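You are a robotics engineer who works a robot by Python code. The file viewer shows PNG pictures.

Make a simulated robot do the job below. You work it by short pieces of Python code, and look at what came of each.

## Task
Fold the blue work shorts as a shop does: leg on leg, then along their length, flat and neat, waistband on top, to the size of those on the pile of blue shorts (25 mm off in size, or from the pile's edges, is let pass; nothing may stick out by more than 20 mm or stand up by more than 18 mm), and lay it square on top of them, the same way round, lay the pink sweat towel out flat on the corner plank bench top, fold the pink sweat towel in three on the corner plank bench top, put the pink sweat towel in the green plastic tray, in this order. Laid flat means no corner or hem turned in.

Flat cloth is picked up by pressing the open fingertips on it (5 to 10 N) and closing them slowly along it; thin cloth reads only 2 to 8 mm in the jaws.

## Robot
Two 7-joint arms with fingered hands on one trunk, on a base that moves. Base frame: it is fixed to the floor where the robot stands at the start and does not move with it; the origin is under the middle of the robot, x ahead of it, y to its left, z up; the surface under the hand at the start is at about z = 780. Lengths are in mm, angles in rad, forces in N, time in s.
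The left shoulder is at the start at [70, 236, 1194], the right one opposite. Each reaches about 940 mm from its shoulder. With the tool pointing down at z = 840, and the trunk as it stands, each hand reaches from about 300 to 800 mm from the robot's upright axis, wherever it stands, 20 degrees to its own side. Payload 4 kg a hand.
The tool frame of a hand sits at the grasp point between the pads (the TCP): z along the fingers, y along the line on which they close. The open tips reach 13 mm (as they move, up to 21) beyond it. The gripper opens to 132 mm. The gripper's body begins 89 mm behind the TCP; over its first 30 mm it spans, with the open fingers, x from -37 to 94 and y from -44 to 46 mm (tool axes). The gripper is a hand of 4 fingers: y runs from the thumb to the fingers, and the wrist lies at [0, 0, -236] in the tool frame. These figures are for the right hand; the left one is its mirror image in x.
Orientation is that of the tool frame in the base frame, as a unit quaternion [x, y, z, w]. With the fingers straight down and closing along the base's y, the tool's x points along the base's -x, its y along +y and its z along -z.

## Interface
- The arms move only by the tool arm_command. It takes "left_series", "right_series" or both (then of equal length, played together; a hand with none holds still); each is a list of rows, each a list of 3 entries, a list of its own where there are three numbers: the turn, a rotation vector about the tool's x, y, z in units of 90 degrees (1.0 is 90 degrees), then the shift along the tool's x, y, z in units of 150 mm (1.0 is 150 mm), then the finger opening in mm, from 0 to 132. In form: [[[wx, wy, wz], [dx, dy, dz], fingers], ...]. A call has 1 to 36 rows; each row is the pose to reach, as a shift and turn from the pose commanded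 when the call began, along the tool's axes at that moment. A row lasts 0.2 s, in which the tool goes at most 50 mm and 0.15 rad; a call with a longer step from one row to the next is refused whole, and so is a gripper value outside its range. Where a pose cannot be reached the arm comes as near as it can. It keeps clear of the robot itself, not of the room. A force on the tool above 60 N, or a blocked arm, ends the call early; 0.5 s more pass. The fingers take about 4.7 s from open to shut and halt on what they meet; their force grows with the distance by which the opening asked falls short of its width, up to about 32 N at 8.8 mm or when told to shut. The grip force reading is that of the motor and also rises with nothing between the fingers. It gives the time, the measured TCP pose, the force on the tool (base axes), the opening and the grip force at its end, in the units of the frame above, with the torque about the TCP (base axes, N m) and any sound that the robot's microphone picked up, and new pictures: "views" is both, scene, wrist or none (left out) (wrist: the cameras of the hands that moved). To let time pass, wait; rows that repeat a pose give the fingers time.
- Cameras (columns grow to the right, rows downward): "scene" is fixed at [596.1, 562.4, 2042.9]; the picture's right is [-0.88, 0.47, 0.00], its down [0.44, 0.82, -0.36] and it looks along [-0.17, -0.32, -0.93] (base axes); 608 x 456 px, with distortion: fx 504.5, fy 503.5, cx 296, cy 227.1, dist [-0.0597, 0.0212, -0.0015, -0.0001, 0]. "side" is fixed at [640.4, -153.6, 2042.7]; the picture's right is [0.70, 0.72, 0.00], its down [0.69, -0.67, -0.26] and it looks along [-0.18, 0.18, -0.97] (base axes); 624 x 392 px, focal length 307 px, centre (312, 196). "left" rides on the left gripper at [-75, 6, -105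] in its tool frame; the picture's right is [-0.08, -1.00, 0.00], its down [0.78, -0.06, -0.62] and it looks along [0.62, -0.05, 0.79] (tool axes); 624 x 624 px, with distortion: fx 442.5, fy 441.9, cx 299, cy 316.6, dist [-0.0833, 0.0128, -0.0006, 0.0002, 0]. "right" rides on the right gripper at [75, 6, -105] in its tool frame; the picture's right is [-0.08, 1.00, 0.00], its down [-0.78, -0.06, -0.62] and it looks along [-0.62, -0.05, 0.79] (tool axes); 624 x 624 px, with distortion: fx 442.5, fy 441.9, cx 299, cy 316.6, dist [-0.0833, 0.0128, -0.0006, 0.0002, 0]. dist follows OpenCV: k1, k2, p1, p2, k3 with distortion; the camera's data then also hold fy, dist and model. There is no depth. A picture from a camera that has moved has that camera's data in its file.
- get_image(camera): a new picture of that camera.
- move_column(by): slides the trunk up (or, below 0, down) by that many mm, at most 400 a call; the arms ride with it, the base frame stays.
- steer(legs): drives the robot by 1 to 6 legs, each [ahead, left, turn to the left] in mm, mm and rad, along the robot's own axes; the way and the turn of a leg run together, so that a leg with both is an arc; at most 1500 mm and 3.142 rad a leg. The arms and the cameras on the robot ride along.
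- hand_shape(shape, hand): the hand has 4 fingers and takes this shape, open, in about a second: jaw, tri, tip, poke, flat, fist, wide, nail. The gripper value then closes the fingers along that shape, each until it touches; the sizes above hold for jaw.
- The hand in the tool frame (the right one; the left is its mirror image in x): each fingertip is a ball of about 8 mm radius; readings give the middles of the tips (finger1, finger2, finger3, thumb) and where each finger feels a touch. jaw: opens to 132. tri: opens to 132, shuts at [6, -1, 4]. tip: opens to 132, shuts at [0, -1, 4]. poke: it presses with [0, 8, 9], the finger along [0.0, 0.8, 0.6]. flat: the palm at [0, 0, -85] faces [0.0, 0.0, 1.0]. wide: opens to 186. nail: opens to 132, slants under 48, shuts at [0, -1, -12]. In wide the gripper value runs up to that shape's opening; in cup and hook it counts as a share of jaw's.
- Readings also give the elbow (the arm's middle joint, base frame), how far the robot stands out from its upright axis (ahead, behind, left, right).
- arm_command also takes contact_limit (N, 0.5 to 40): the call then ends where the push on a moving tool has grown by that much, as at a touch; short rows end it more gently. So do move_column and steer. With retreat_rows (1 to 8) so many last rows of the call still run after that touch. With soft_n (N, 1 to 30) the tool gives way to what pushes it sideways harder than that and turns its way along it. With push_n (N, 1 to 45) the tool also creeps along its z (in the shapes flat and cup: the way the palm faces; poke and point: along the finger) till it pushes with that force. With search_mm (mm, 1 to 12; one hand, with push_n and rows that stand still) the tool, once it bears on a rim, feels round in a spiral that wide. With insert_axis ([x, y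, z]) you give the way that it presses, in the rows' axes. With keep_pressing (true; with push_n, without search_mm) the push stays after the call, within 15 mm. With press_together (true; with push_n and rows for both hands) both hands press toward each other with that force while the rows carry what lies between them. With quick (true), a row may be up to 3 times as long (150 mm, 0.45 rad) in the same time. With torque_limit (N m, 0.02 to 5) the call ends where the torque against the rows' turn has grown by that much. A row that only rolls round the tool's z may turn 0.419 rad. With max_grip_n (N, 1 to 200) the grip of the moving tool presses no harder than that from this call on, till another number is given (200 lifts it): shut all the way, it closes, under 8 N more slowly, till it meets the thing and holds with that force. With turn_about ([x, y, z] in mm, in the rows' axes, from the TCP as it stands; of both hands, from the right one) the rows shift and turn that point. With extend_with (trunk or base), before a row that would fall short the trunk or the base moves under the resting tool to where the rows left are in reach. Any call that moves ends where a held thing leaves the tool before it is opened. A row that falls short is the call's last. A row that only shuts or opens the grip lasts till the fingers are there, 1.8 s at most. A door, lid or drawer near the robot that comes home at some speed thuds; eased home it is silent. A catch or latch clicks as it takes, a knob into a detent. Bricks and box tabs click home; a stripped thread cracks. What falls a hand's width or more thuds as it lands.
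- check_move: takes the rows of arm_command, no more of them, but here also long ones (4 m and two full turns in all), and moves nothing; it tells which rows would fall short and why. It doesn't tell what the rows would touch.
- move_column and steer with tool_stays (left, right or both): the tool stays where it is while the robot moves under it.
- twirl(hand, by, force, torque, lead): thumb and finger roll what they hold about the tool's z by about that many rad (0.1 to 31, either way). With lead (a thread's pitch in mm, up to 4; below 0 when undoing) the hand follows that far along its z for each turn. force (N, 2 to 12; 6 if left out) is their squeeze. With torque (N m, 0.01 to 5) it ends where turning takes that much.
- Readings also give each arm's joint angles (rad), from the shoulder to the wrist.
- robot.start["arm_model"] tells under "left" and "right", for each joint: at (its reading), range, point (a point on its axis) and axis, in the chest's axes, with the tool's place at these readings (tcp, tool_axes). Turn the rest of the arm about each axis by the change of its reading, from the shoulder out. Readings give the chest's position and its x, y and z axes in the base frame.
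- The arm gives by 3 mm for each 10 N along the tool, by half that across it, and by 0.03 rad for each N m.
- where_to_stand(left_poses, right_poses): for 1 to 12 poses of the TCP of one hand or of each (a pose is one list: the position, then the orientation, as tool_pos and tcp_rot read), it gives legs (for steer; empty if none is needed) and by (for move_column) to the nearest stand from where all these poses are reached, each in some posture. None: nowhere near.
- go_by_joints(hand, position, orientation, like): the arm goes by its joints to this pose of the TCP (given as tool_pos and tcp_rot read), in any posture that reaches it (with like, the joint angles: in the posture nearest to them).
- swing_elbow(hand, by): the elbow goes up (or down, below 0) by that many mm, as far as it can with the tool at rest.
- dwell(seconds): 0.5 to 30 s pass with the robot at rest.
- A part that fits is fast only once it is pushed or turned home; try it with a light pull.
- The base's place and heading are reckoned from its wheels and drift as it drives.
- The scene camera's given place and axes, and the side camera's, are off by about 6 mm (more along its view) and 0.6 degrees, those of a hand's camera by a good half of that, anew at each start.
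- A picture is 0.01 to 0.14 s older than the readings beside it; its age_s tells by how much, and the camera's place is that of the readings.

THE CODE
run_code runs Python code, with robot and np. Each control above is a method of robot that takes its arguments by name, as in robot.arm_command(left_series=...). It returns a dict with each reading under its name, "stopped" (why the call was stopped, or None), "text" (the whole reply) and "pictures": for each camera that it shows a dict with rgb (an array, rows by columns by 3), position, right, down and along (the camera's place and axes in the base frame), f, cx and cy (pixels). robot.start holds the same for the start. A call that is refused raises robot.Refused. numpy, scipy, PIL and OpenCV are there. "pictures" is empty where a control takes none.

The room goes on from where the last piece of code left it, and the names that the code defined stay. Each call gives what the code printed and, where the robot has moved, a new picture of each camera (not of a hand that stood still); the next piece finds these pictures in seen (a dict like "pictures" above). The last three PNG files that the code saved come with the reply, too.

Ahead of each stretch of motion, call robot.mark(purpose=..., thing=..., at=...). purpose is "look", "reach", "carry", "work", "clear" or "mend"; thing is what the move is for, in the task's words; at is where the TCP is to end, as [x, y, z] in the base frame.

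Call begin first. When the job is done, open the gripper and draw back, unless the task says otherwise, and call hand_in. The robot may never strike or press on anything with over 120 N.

Request:
begin()

```text
The code runs in /workdir/runs/start0.
t: 0.0
left_tool_pos: [336.2, 448.4, 1100.0]
left_tcp_rot: [-0.003, 1.0, 0.003, -0.004]
left_wrist_force: [0.0, 0.0, 0.0]
left_moment: [0.0, 0.0, 0.0]
left_gripper_width: 131.9
left_finger_force: 0.0
left_shape: jaw
left_fingertips: [[-23.7, 74.2, 5.2], [-0.7, 74.1, 5.3], [23.1, 74.4, 4.3], [0.3, -76.3, 3.6]]
left_joint angles: [0.253, 2.328, -0.052, 2.176, -1.307, 0.73, -2.555]
left_elbow: [41.1, 489.1, 1432.0]
right_tool_pos: [484.1, 21.0, 1109.3]
right_tcp_rot: [-0.003, 1.0, 0.001, 0.002]
right_wrist_force: [0.0, 0.0, 0.0]
right_moment: [0.0, 0.0, 0.0]
right_gripper_width: 131.9
right_finger_force: 0.1
right_shape: jaw
right_fingertips: [[23.6, 73.4, 5.0], [0.6, 74.4, 4.8], [-23.1, 74.4, 4.7], [0.2, -75.3, 4.5]]
right_joint angles: [2.395, 0.082, -1.96, 1.606, -1.229, 0.803, 1.497]
right_elbow: [316.0, -235.1, 1442.0]
trunk travel left (down, up): [-674.0, 266.0]
robot x, y, heading: [2.1, 0.0, 0.0]
stands out: [530.0, 290.0, 580.0, 300.0]
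chest position: [3.0, 2.1, 1194.2]
chest axes: [[1.0, 0.0, -0.0025], [0.0, 1.0, -0.0017], [0.0025, 0.0017, 1.0]]
at 0 s; pictures: scene, right, left, side
```

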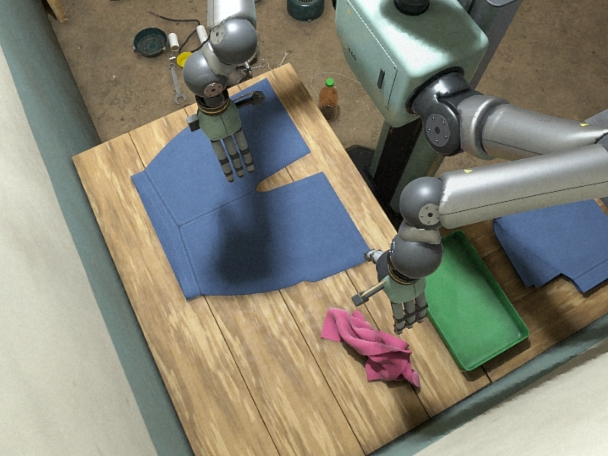

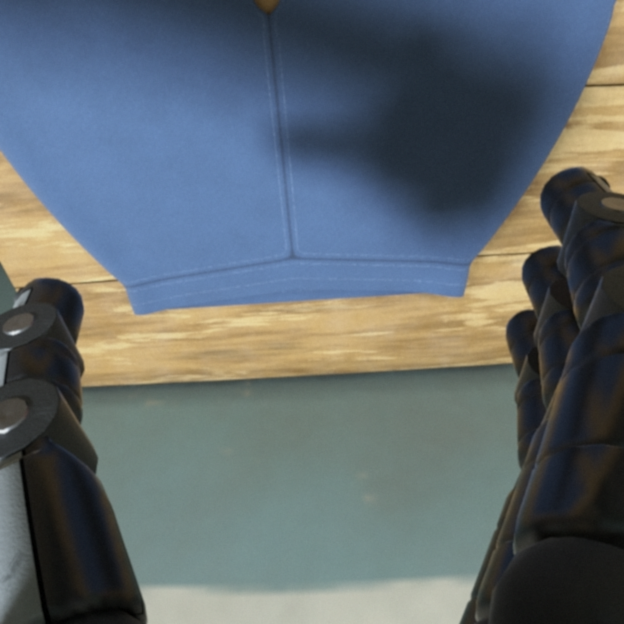

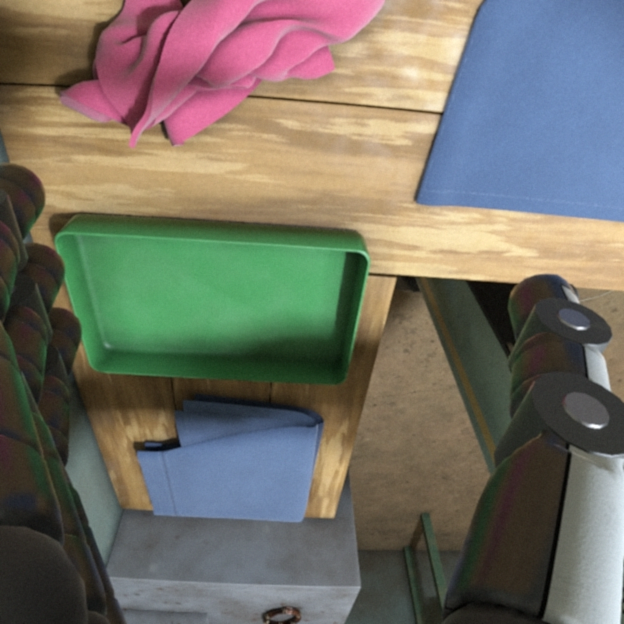

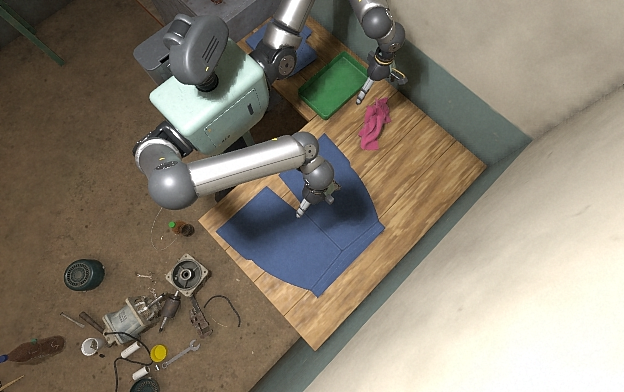

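```python
import cv2, json
from PIL import Image
st=robot.start
print(st.keys())
for k,p in st['pictures'].items():
    print(k,{a:(b if a!='rgb' else b.shape) for a,b in p.items()})
print(json.dumps(st['arm_model'],default=str))
print(st['text'])
```

```text
dict_keys(['stopped', 'text', 't', 'left_tool_pos', 'left_tcp_rot', 'left_wrist_force', 'left_moment', 'left_gripper_width', 'left_finger_force', 'left_shape', 'left_fingertips', 'left_joint angles', 'left_elbow', 'right_tool_pos', 'right_tcp_rot', 'right_wrist_force', 'right_moment', 'right_gripper_width', 'right_finger_force', 'right_shape', 'right_fingertips', 'right_joint angles', 'right_elbow', 'trunk travel left (down, up)', 'robot x, y, heading', 'stands out', 'chest position', 'chest axes', 'pictures', 'arm_model'])
scene {'position': array([ 596.1,  562.4, 2042.9]), 'right': array([-0.8837,  0.4681,  0.    ]), 'down': array([ 0.4366,  0.8242, -0.3607]), 'along': array([-0.1688, -0.3187, -0.9327]), 'f': 504.5, 'cx': 296.0, 'cy': 227.1, 'fy': 503.5, 'dist': array([-0.0597,  0.0212, -0.0015, -0.0001,  0.    ]), 'model': 'radial', 'age_s': 0.105, 'rgb': (456, 608, 3)}
right {'position': array([ 409.6,   26.5, 1214.3]), 'right': array([0.0721, 0.9974, 0.0029]), 'down': array([ 0.7825, -0.0583,  0.6199]), 'along': array([ 0.6185, -0.0424, -0.7847]), 'f': 442.5, 'cx': 299.0, 'cy': 316.6, 'fy': 441.9, 'dist': array([-0.0833,  0.0128, -0.0006,  0.0002,  0.    ]), 'model': 'radial', 'age_s': 0.112, 'rgb': (624, 624, 3)}
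left {'position': array([ 411.3,  453.7, 1203.1]), 'right': array([ 0.0827, -0.9965, -0.0068]), 'down': array([-0.7799, -0.069 ,  0.622 ]), 'along': array([-0.6203, -0.0461, -0.7829]), 'f': 442.5, 'cx': 299.0, 'cy': 316.6, 'fy': 441.9, 'dist': array([-0.0833,  0.0128, -0.0006,  0.0002,  0.    ]), 'model': 'radial', 'age_s': 0.113, 'rgb': (624, 624, 3)}
side {'position': array([ 640.4, -153.6, 2042.7]), 'right': array([0.6979, 0.7162, 0.    ]), 'down': array([ 0.692 , -0.6743, -0.2577]), 'along': array([-0.1846,  0.1798, -0.9662]), 'f': 306.8, 'cx': 312.0, 'cy': 196.0, 'age_s': 0.103, 'rgb': (392, 624, 3)}
{"left": {"at": [0.25395, 2.32792, -0.05184, 2.1759, -1.30673, 0.7299, -2.55481], "range": [[-1.15192, 2.96706], [-0.40143, 2.56563], [-2.56563, 2.56563], [0.03491, 2.51327], [-1.46608, 1.46608], [-2.00713, 2.00713], [-3.00197, 3.00197]], "point": [[67.0, 160.3, 0.7], [67.0, 233.5, 0.8], [48.9, 309.1, 70.2], [37.1, 486.7, 238.9], [302.6, 398.5, 203.8], [331.2, 442.7, 145.6], [331.1, 443.2, 90.6]], "axis": [[0.0, -1.0, -0.0017], [0.9673, -0.0004, 0.2536], [0.1742, -0.7257, -0.6656], [0.134, 0.6871, -0.7141], [-0.4116, -0.6169, -0.6709], [-0.8352, 0.5498, 0.0069], [0.0027, -0.0084, 1.0]], "slides": [false, false, false, false, false, false, false], "tcp": [330.6, 444.7, -90.7], "tool_axes": [[-1.0, -0.0045, 0.0026], [-0.0045, 1.0, 0.0084], [-0.0027, 0.0084, -1.0]]}, "right": {"at": [2.39477, 0.08221, -1.96053, 1.60535, -1.22941, 0.80285, 1.49714], "range": [[-1.15192, 2.96706], [-0.40143, 2.56563], [-2.56563, 2.56563], [0.03491, 2.51327], [-1.46608, 1.46608], [-2.00713, 2.00713], [-3.00197, 3.00197]], "point": [[67.0, -164.3, 0.2], [67.0, -237.5, 0.0], [137.4, -246.2, 76.4], [312.0, -237.5, 248.3], [419.6, 19.9, 208.0], [476.5, 16.3, 154.0], [477.0, 16.5, 99.0]], "axis":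 [[0.0, -1.0, -0.0017], [0.7355, 0.0011, -0.6775], [0.6752, -0.0834, 0.7329], [-0.6592, 0.3776, 0.6503], [0.6862, -0.0515, 0.7255], [0.069, 0.9976, 0.0056], [0.0093, 0.0049, -0.9999]], "slides": [false, false, false, false, false, false, false], "tcp": [478.7, 17.4, -82.3], "tool_axes": [[-0.9999, -0.0044, -0.0093], [-0.0045, 1.0, 0.0049], [0.0093, 0.0049, -0.9999]]}}
t: 0.0
left_tool_pos: [336.2, 448.4, 1100.0]
left_tcp_rot: [-0.003, 1.0, 0.003, -0.004]
left_wrist_force: [0.0, 0.0, 0.0]
left_moment: [0.0, 0.0, 0.0]
left_gripper_width: 131.9
left_finger_force: 0.0
left_shape: jaw
left_fingertips: [[-23.7, 74.2, 5.2], [-0.7, 74.1, 5.3], [23.1, 74.4, 4.3], [0.3, -76.3, 3.6]]
left_joint angles: [0.253, 2.328, -0.052, 2.176, -1.307, 0.73, -2.555]
left_elbow: [41.1, 489.1, 1432.0]
right_tool_pos: [484.1, 21.0, 1109.3]
right_tcp_rot: [-0.003, 1.0, 0.001, 0.002]
right_wrist_force: [0.0, 0.0, 0.0]
right_moment: [0.0, 0.0, 0.0]
right_gripper_width: 131.9
right_finger_force: 0.1
right_shape: jaw
right_fingertips: [[23.6, 73.4, 5.0], [0.6, 74.4, 4.8], [-23.1, 74.4, 4.7], [0.2, -75.3, 4.5]]
right_joint angles: [2.395, 0.082, -1.96, 1.606, -1.229, 0.803, 1.497]
right_elbow: [316.0, -235.1, 1442.0]
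trunk travel left (down, up): [-674.0, 266.0]
robot x, y, heading: [2.1, 0.0, 0.0]
stands out: [530.0, 290.0, 580.0, 300.0]
chest position: [3.0, 2.1, 1194.2]
chest axes: [[1.0, 0.0, -0.0025], [0.0, 1.0, -0.0017], [0.0025, 0.0017, 1.0]]
at 0 s; pictures: none, as the robot has not moved
```

```python
from scipy.spatial.transform import Rotation as Rot, Slerp
from PIL import ImageDraw
def proj(p,P):
    P=np.asarray(P,float); d=P-p['position']
    z=d@p['along']; x=(d@p['right'])/z; y=(d@p['down'])/z
    if 'dist' in p and p['dist'] is not None:
        k1,k2,p1,p2,k3=p['dist']; r2=x*x+y*y
        s=1+k1*r2+k2*r2**2+k3*r2**3
        x,y=x*s+2*p1*x*y+p2*(r2+2*x*x), y*s+p1*(r2+2*y*y)+2*p2*x*y
    u=p['f']*x+p['cx']; v=p.get('fy',p['f'])*y+p['cy']
    u=np.where(z>0,u,-1e4)
    return np.stack([u,v],-1)
def ray(p,uv):
    uv=np.asarray(uv,float).reshape(-1,1,2)
    K=np.array([[p['f'],0,p['cx']],[0,p.get('fy',p['f']),p['cy']],[0,0,1]])
    n=cv2.undistortPoints(uv,K,np.array(p.get('dist',np.zeros(5)),float)).reshape(-1,2)
    return n[:,:1]*p['right']+n[:,1:]*p['down']+p['along']
def unp(p,uv,z=780):
    d=ray(p,uv); t=(z-p['position'][2])/d[:,2]
    return p['position']+d*t[:,None]
def tri(*obs):
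    A=np.zeros((3,3));b=np.zeros(3);L=[]
    for p,uv in obs:
        d=ray(p,uv)[0]; d/=np.linalg.norm(d); M=np.eye(3)-np.outer(d,d); A+=M;b+=M@p['position'];L.append((M,p['position']))
    X=np.linalg.solve(A,b)
    return X,[round(float(np.linalg.norm(M@(X-c))),1) for M,c in L]
def top(p,x0,x1,y0,y1,z=780,s=1.0,grid=50,name=None,pts=None):
    # picture: up = +x, left = +y
    H=int((x1-x0)*s);W=int((y1-y0)*s)
    X=x1-(np.arange(H)+.5)/s;Y=y1-(np.arange(W)+.5)/s
    G=np.stack(np.broadcast_arrays(X[:,None],Y[None,:],np.full((1,1),z)),-1)
    uv=proj(p,G).astype(np.float32)
    im=cv2.remap(np.ascontiguousarray(p['rgb']),uv[...,0],uv[...,1],cv2.INTER_CUBIC)
    if grid:
        ov=im.copy()
        for x in range(int(np.ceil(x0/grid))*grid,int(x1)+1,grid):
            r=int((x1-x)*s); cv2.line(ov,(0,r),(W,r),(255,255,255),1)
        for y in range(int(np.ceil(y0/grid))*grid,int(y1)+1,grid):
            c=int((y1-y)*s); cv2.line(ov,(c,0),(c,H),(255,255,255),1)
        im=cv2.addWeighted(im,.8,ov,.2,0)
        for x in range(int(np.ceil(x0/grid))*grid,int(x1)+1,grid):
            cv2.putText(im,str(x),(2,int((x1-x)*s)+4),0,.4,(255,255,0),1,cv2.LINE_AA)
        for y in range(int(np.ceil(y0/grid))*grid,int(y1)+1,grid):
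            cv2.putText(im,str(y),(int((y1-y)*s)-12,12),0,.4,(255,255,0),1,cv2.LINE_AA)
    if pts is not None:
        for q in pts: cv2.circle(im,(int((y1-q[1])*s),int((x1-q[0])*s)),3,(255,0,0),-1)
    if name: Image.fromarray(im).save(name)
    return im
def crop(p,u0,u1,v0,v1,k=4,name='crop.png',step=20):
    im=cv2.resize(np.ascontiguousarray(p['rgb'][v0:v1,u0:u1]),None,fx=k,fy=k,interpolation=cv2.INTER_CUBIC)
    for u in range(int(np.ceil(u0/step))*step,u1,step):
        c=int((u-u0+.5)*k); cv2.line(im,(c,0),(c,8),(255,255,0),1); cv2.putText(im,str(u),(c-12,20),0,.4,(255,255,0),1,cv2.LINE_AA)
    for v in range(int(np.ceil(v0/step))*step,v1,step):
        c=int((v-v0+.5)*k); cv2.line(im,(0,c),(8,c),(255,255,0),1); cv2.putText(im,str(v),(10,c+4),0,.4,(255,255,0),1,cv2.LINE_AA)
    if name: Image.fromarray(im).save(name)
    return im
P0=st['pictures']
top(P0['scene'],-350,950,-450,800,s=0.85,grid=100,name='a.png')
top(P0['side'],-350,950,-450,800,s=0.85,grid=100,name='b.png')
top(P0['left'],-350,550,150,800,s=1.2,grid=50,name='c.png');
```

```text
at 0 s; pictures: a.png, b.png, c.png
```

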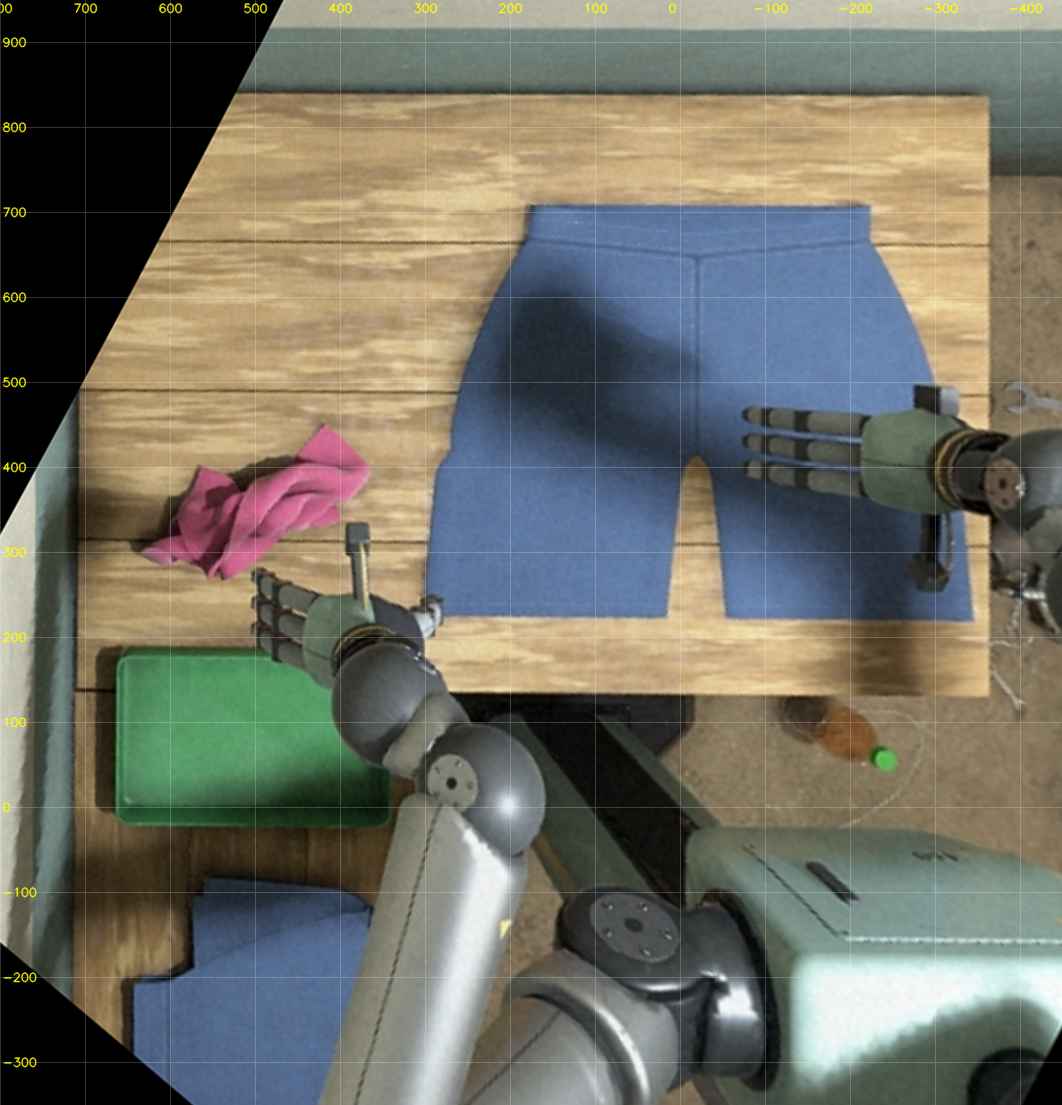

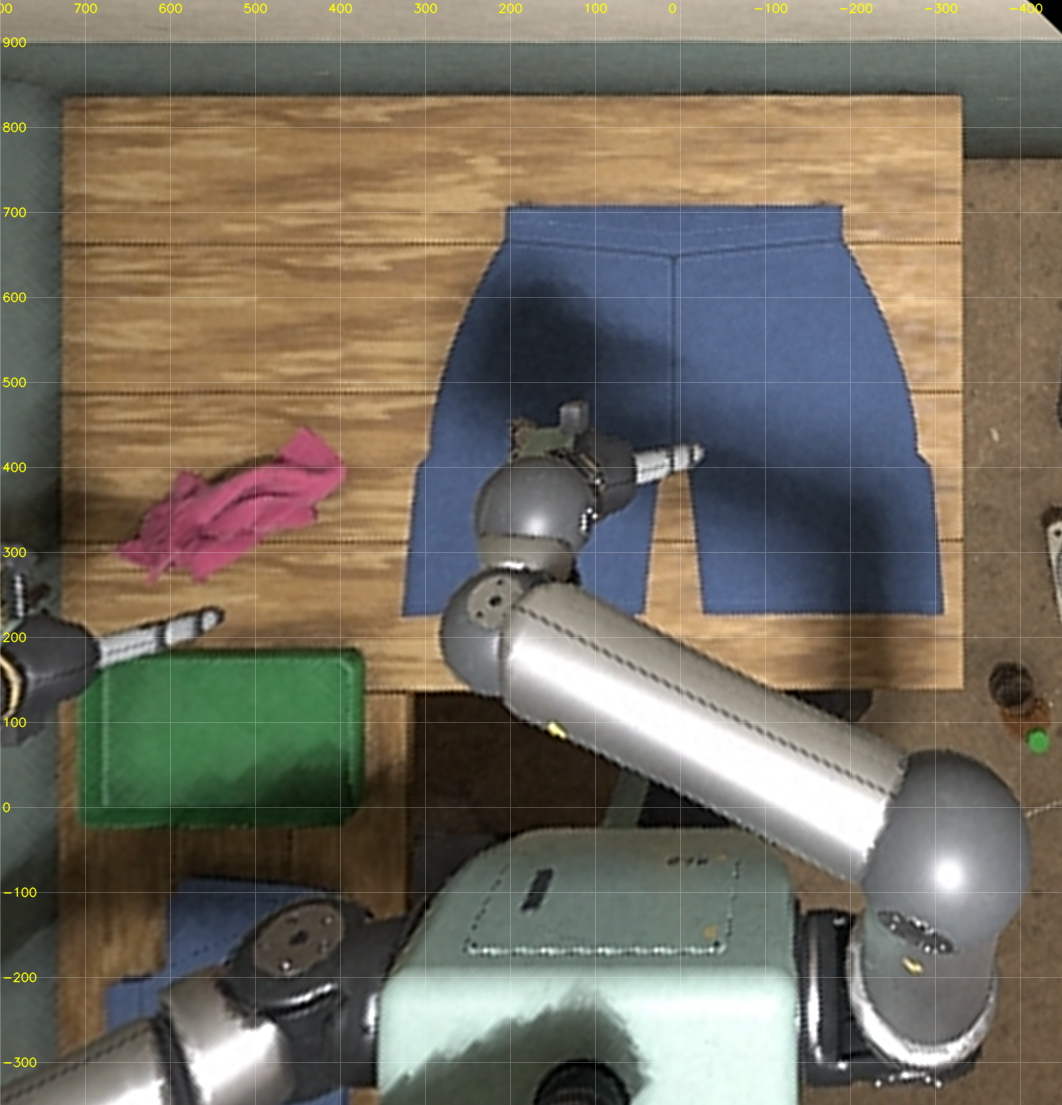

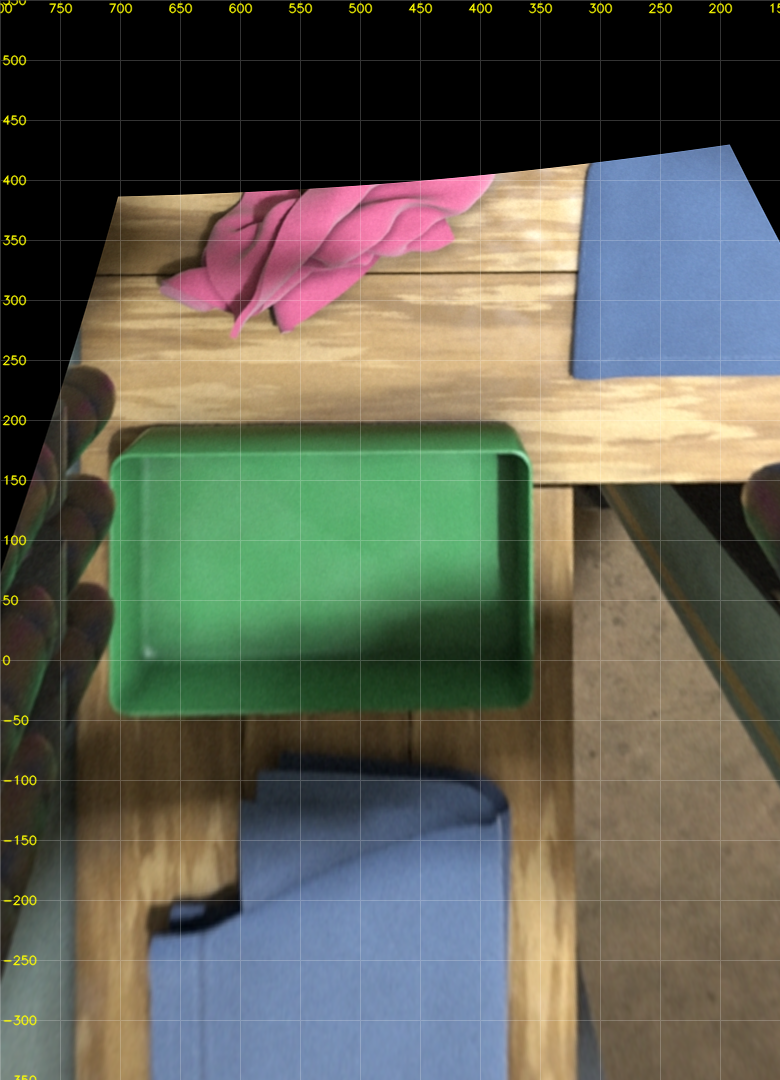

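```python
top(P0['right'],350,900,-350,350,s=1.3,grid=50,name='a.png')
crop(P0['left'],100,380,370,560,k=4,name='b.png')
a=crop(P0['scene'],470,608,170,320,k=5,name=None)
b=crop(P0['side'],220,340,0,100,k=6,name=None)
im=np.zeros((750,690+720,3),np.uint8); im[:750,:690]=a; im[:600,690:]=b
Image.fromarray(im).save('c.png')
```

```text
at 0 s; pictures: a.png, b.png, c.png
```

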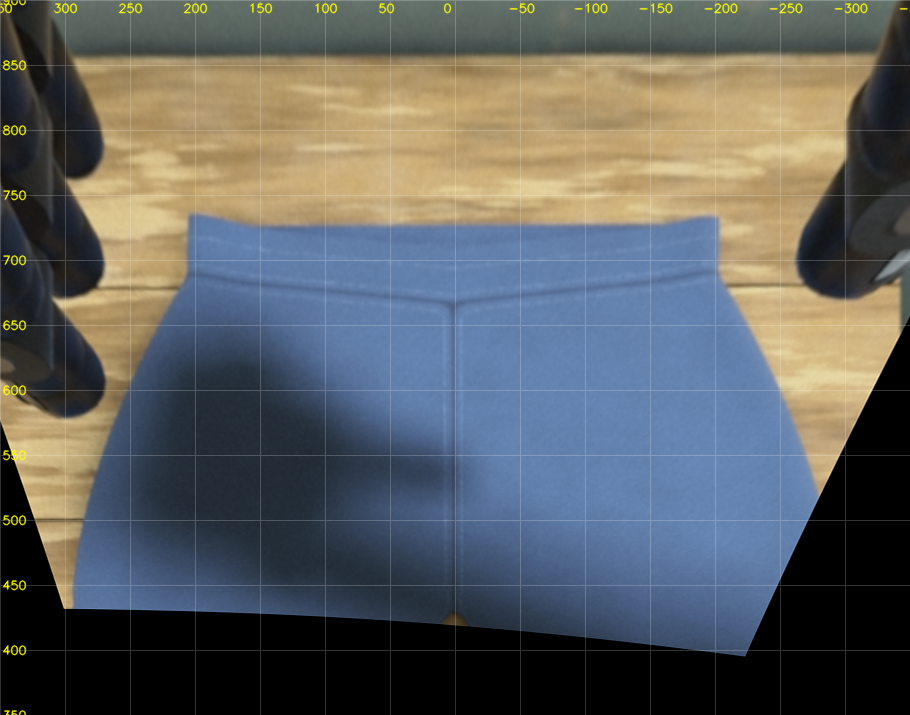

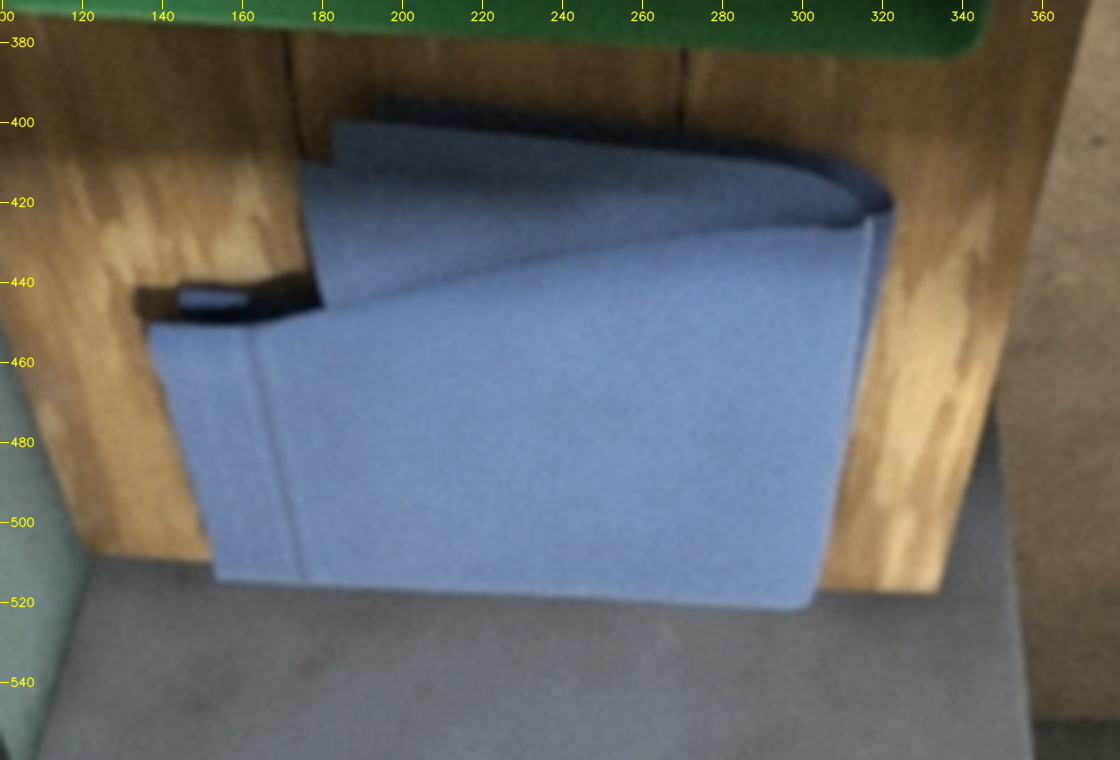

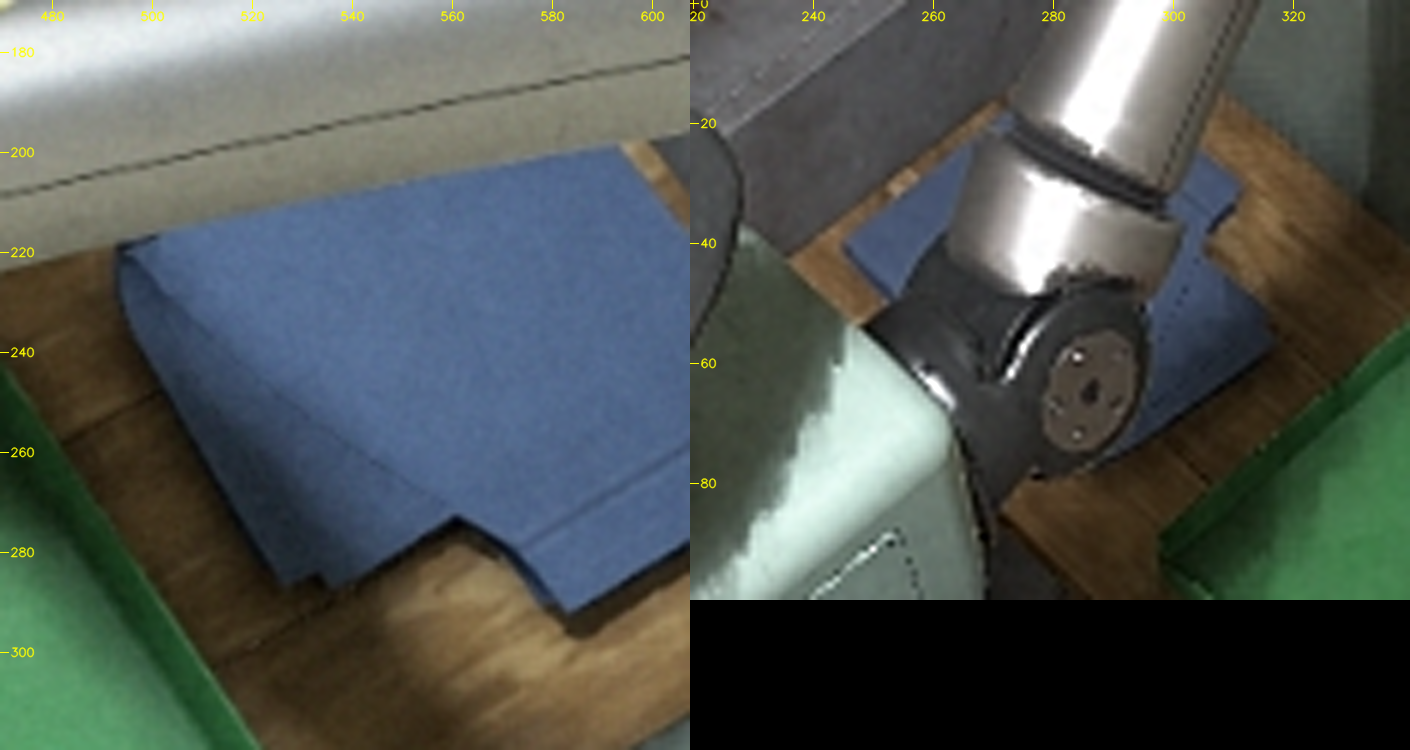

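```python
crop(P0['scene'],60,400,50,320,k=4,name='a.png')
crop(P0['side'],180,500,40,360,k=4,name='b.png')
crop(P0['scene'],300,608,200,456,k=4,name='c.png');
```

```text
at 0 s; pictures: a.png, b.png, c.png
```

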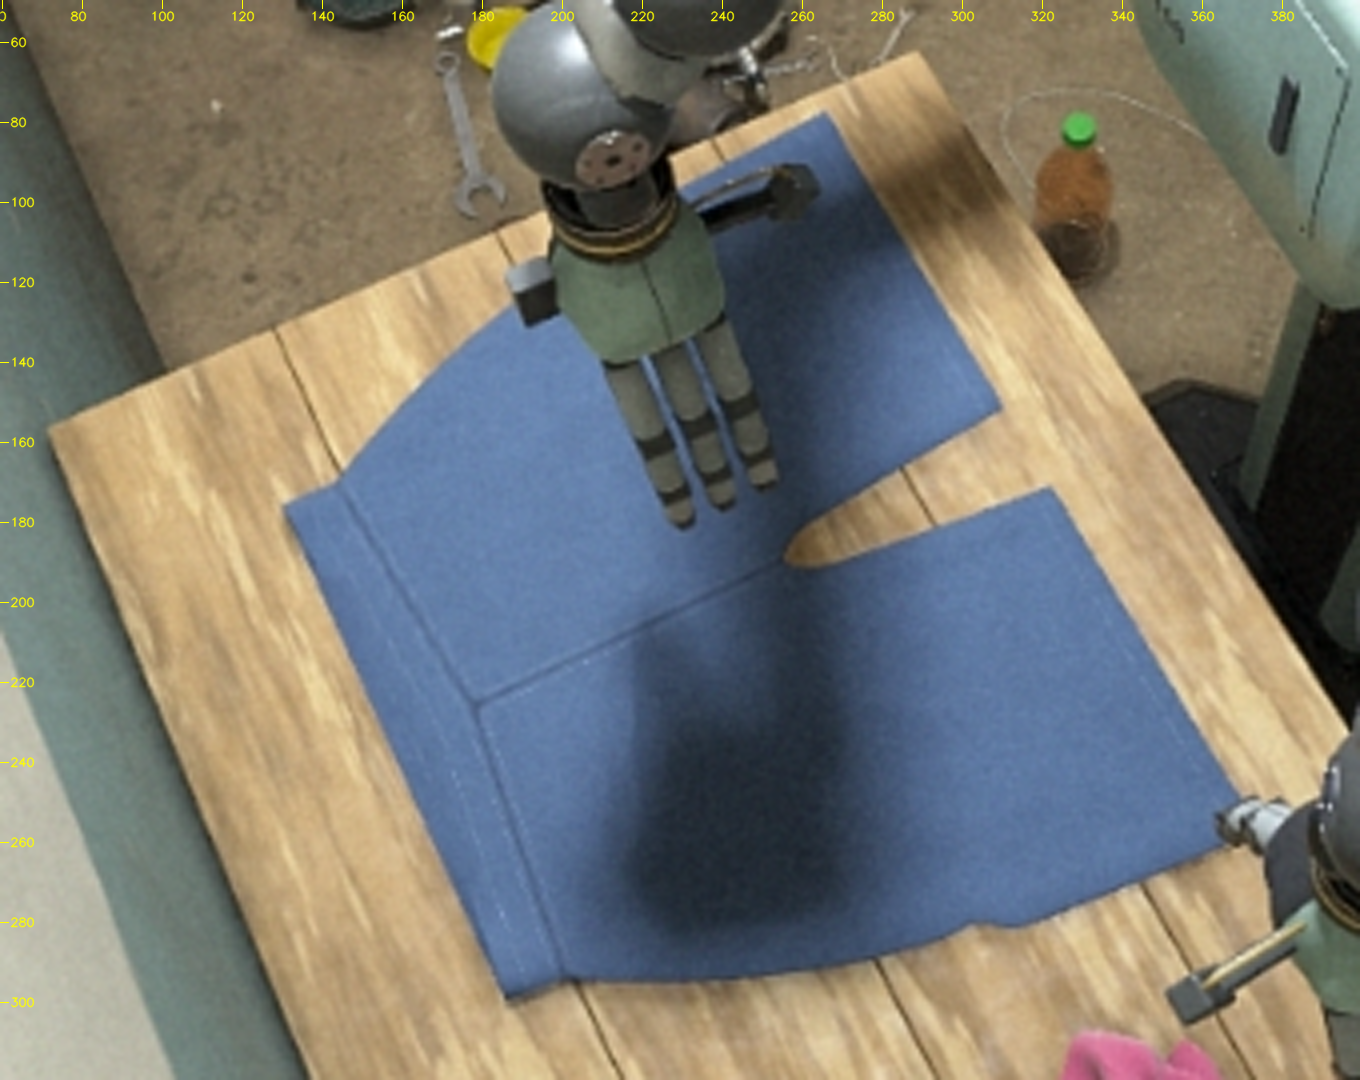

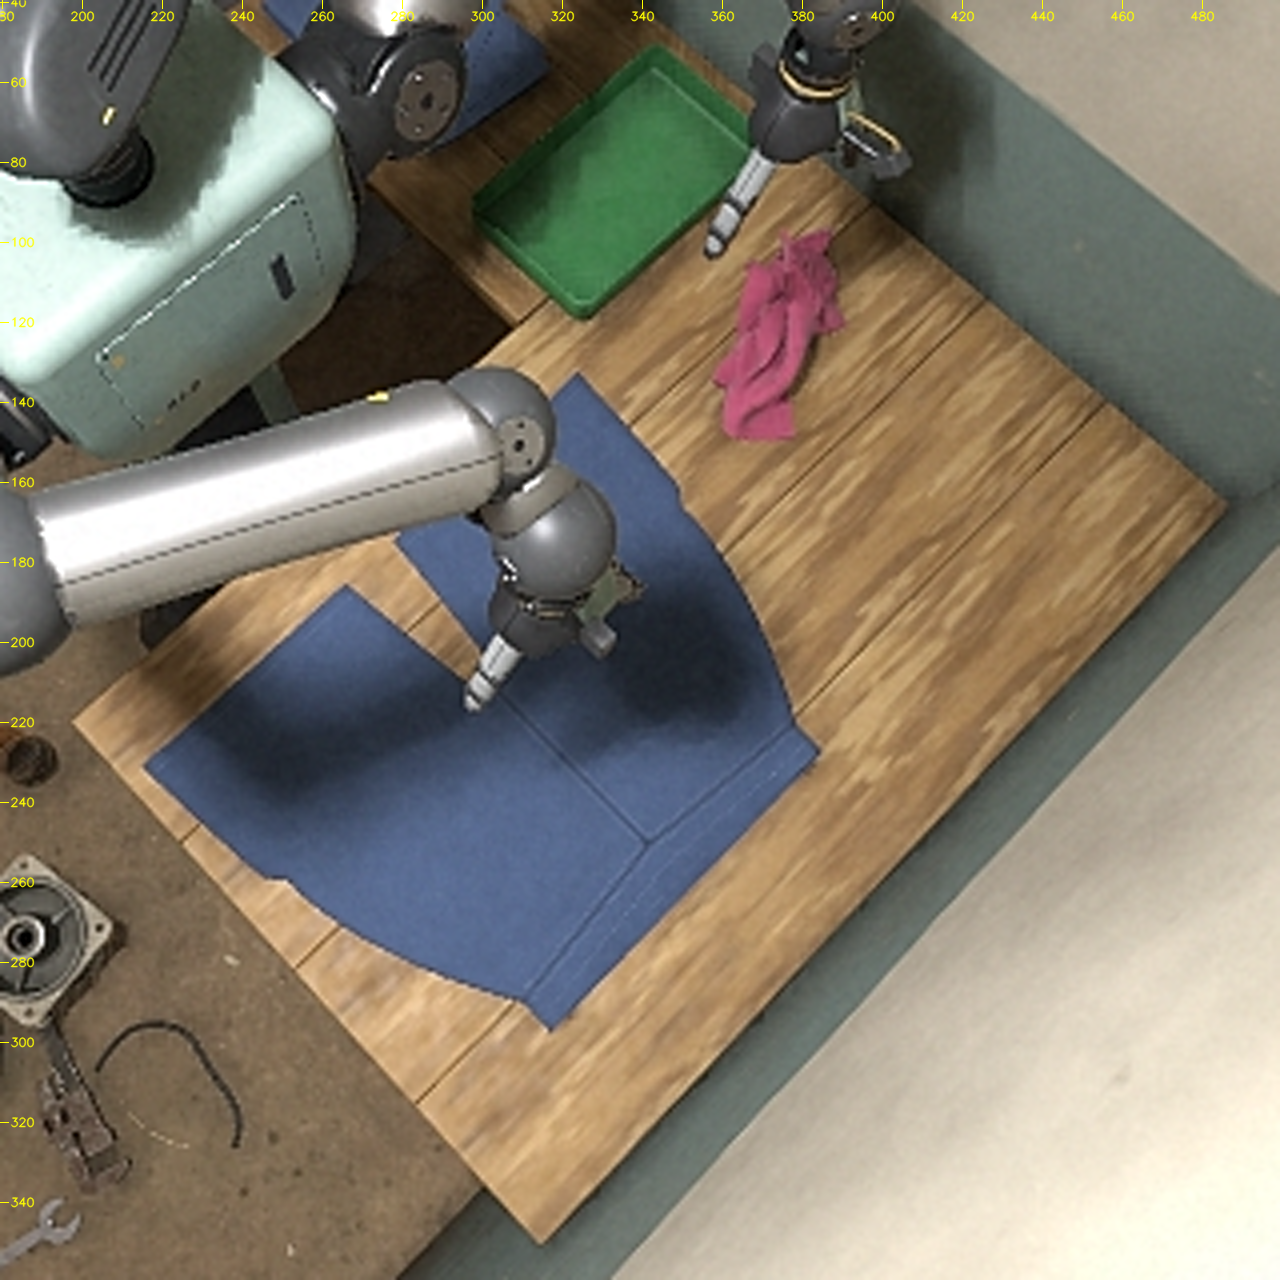

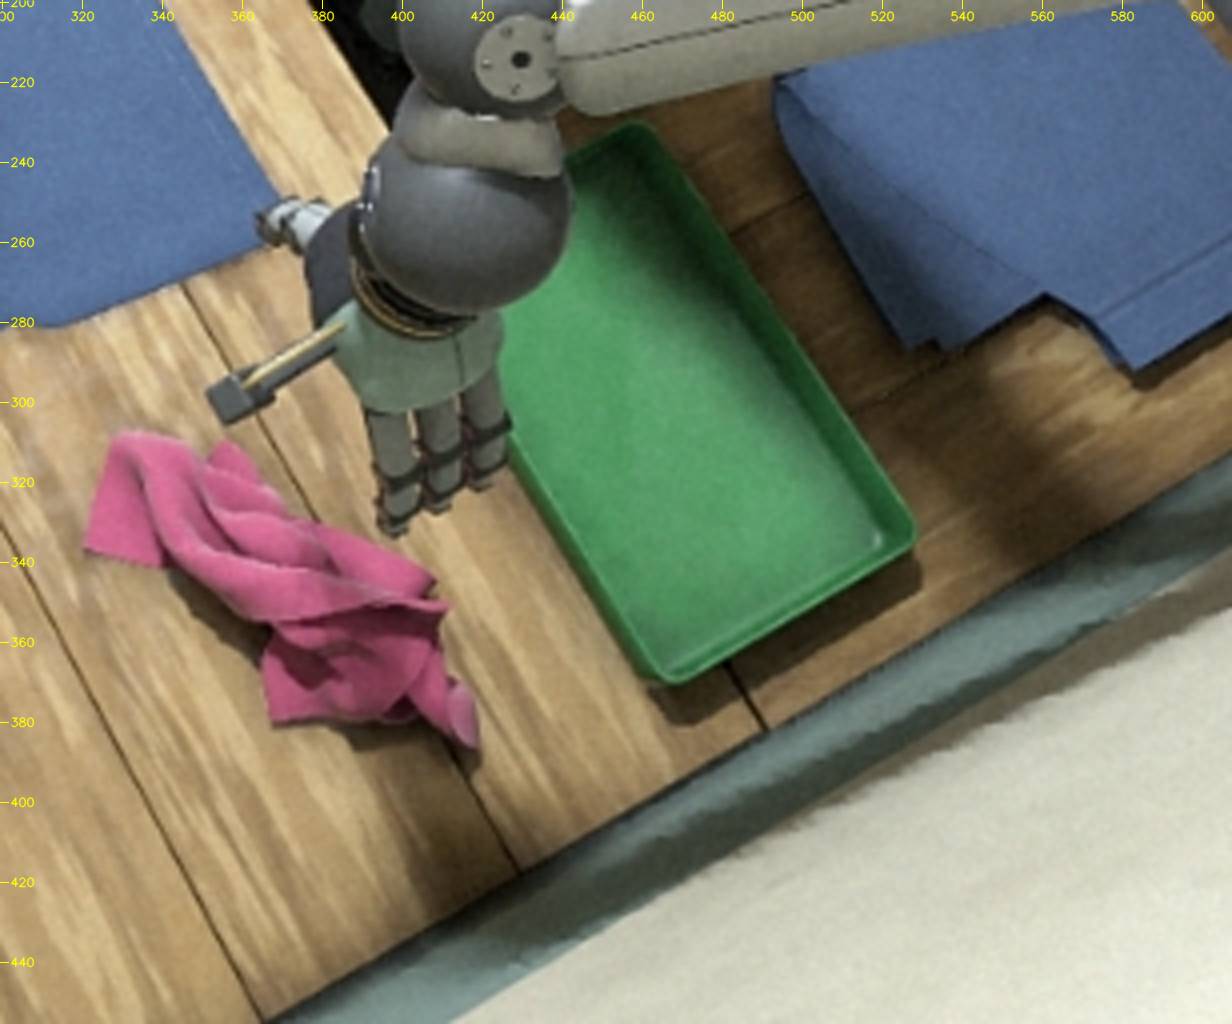

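```python
from scipy.optimize import least_squares
def A(x,y): return (60+x/4-.5,50+y/4-.5)
def C(x,y): return (300+x/4-.5,200+y/4-.5)
def B(x,y): return (180+x/4-.5,40+y/4-.5)
obs={'scene':dict(TFR=A(49,429),TNR=A(918,52),L3R=A(274,327),L2R=A(497,230),L1R=A(713,138),WR=A(283,507),WL=A(505,997),T=A(478,707),CR=A(784,559),HRO=A(826,113),HRI=A(1001,408),HLI=A(1050,487),L1L=C(521,873),L2L=C(263,1022),L0L=C(768,730)),
'side':dict(TFR=B(541,1244),TNR=B(73,722),L3R=B(416,1103),L2R=B(297,968),L1R=B(182,843),WR=B(551,1031),WL=B(820,752),T=B(649,844),HRO=B(145,767),HRI=B(347,584),HLO=B(578,372),L1L=B(872,205),L2L=B(985,300),IC=B(515,327),TFL=B(1227,507)),
'right':dict(WR=(135,314),WL=(464,296),T=(292,256),CR=(268,12)),
'left':dict(HLO=(417,203),IC=(396,276))}
def tipw(r,h,i):
    return np.array(r[h+'_tool_pos'])+Rot.from_quat(r[h+'_tcp_rot']).apply(r[h+'_fingertips'][i])
known=[('scene',tipw(st,'right',2),A(681,514)),('scene',tipw(st,'right',1),A(721,495)),('scene',tipw(st,'right',0),A(763,474)),
('side',tipw(st,'right',3),B(474,702)),('side',tipw(st,'left',3),B(715,247)),('scene',tipw(st,'left',0),C(392,520)),('scene',tipw(st,'left',1),C(436,498)),('scene',tipw(st,'left',2),C(478,476))]
for c,X,uv in known: print(c,X.round(),proj(P0[c],X).round(1),np.round(uv,1))
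names=sorted({n for o in obs.values() for n in o})
hz=dict(WR=8,WL=8,T=5,CR=3,HRO=4,HRI=4,HLI=4,HLO=4)
def adj(p,d):
    q=dict(p); R=Rot.from_rotvec(d[3:])
    q['position']=p['position']+d[:3]
    for k in('right','down','along'): q[k]=R.apply(p[k])
    return q
cams=['scene','side','right','left']
def unpack(v):
    cs={c:adj(P0[c],v[6*i:6*i+6]) for i,c in enumerate(cams)}
    z=v[24]; pts={n:np.array([v[25+2*i],v[26+2*i],z+hz.get(n,0)]) for i,n in enumerate(names)}
    return cs,z,pts
def res(v):
    cs,z,pts=unpack(v); r=[]
    for c,o in obs.items():
        for n,uv in o.items(): r+=list((proj(cs[c],pts[n])-uv)/(0.5 if c in('scene','side') else 2))
    for c,X,uv in known: r+=list((proj(cs[c],X)-uv)/2.5)
    for uv in [(10,84),(441,113)]: r.append((unp(cs['left'],uv,z)[0,0]-pts['L1L'][0])/1.5)
    for uv in [(90,281),(500,254)]: r.append((unp(cs['right'],uv,z)[0,0]-pts['L3R'][0])/2)
    for uv in [(100,386),(490,366)]: r.append((unp(cs['right'],uv,z)[0,0]-pts['TFR'][0])/3)
    for i,c in enumerate(cams):
        r+=list(v[6*i:6*i+3]/(6 if i<2 else 3.5))+list(v[6*i+3:6*i+6]/np.radians(.6 if i<2 else .4))
    r.append((z-780)/6)
    return np.array(r)
v0=np.zeros(25+2*len(names)); v0[24]=780
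for i,n in enumerate(names):
    c=[c for c in cams if n in obs[c]][0]; v0[25+2*i:27+2*i]=unp(P0[c],obs[c][n])[0,:2]
s=least_squares(res,v0,x_scale='jac'); cs,ZT,pts=unpack(s.x)
print(s.cost,ZT); 
for i,c in enumerate(cams): print(c,s.x[6*i:6*i+3].round(1),np.degrees(s.x[6*i+3:6*i+6]).round(2))
for n in names: print(n,pts[n].round(1))
DC={'scene':s.x[0:6],'side':s.x[6:12]}
def B2(x,y): return (100+x/4-.5,370+y/4-.5)
def C5(x,y): return (470+x/5-.5,170+y/5-.5)
print('pile waist outer',tri((cs['left'],B2(148,324)),(cs['scene'],C5(567,612))))
print('pile hem outer',tri((cs['left'],B2(330,120)),(cs['scene'],C5(330,590))))
print('pile notch',tri((cs['left'],B2(322,308)),(cs['scene'],C5(458,515))))
print('pile fold outer',tri((cs['left'],B2(868,226)),(cs['scene'],C5(130,250))))
print('bottle',tri((cs['scene'],A(1079,128)),(cs['side'],(171,224))))
```

```text
scene [ 507.   96. 1105.] [228.3 185.7] [229.8 178. ]
scene [ 483.   95. 1105.] [238.6 180.9] [239.8 173.2]
scene [ 460.   94. 1104.] [248.4 175.8] [250.2 168. ]
side [ 484.  -54. 1105.] [299.8 217.5] [298. 215.]
side [ 336.  372. 1096.] [359.3 103.6] [358.2 101.2]
scene [ 359.  523. 1095.] [398.1 337.1] [397.5 329.5]
scene [ 336.  523. 1095.] [408.4 331.1] [408.5 324. ]
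scene [ 313.  523. 1096.] [419.2 325.1] [419.  318.5]
15.008827716836537 785.207207321082
scene [-0.1 -0.1 -1. ] [ 0.76 -0.37  0.23]
side [ 2.9 -2.5  5.3] [-0.02 -0.24 -0.21]
right [ 1.   1.2 -4.3] [-0.02  0.34 -0.06]
left [ 0.7 -2.3  1.2] [-0.36  0.05 -0.18]
CR [426.2   2.7 788.2]
HLI [240.   39.7 789.2]
HLO [237.4 320.7 789.2]
HRI [240.2 -30.  789.2]
HRO [ 238.5 -310.5  789.2]
IC [145.6 316.8 785.2]
L0L [147.  725.  785.2]
L1L [323.5 722.8 785.2]
L1R [ 322.3 -333.2  785.2]
L2L [498.6 721.8 785.2]
L2R [ 496.5 -333.   785.2]
L3R [ 670.7 -333.9  785.2]
T [654.7   5.1 790.2]
TFL [846.  717.6 785.2]
TFR [ 844.2 -333.2  785.2]
TNR [ 149.7 -332.6  785.2]
WL [716.1 196.3 793.2]
WR [ 716.  -191.9  793.2]
pile waist outer (array([-172.94112022,  651.52889541,  817.73552328]), [0.1, 0.1])
pile hem outer (array([-94.63024203, 584.34306854, 777.66203035]), [1.4, 1.4])
pile notch (array([-154.61264102,  584.07982419,  818.03967713]), [0.5, 0.5])
pile fold outer (array([-88.62985205, 386.72892412, 817.69274956]), [0.4, 0.4])
bottle (array([-138.6999238 , -530.71657415,  274.5676792 ]), [2.7, 2.7])
at 0 s; pictures: none, as the robot has not moved
```

```python
def fx(p,c): return adj(p,DC[c]) if c in DC else p
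top(cs['side'],-1500,900,-1400,1000,z=0,s=0.45,grid=200,name='a.png')
top(cs['left'],-450,0,300,760,z=812,s=2.2,grid=50,name='b.png')
top(cs['scene'],-450,0,300,760,z=812,s=2.2,grid=50,name='c.png');
```

```text
at 0 s; pictures: a.png, b.png, c.png
```

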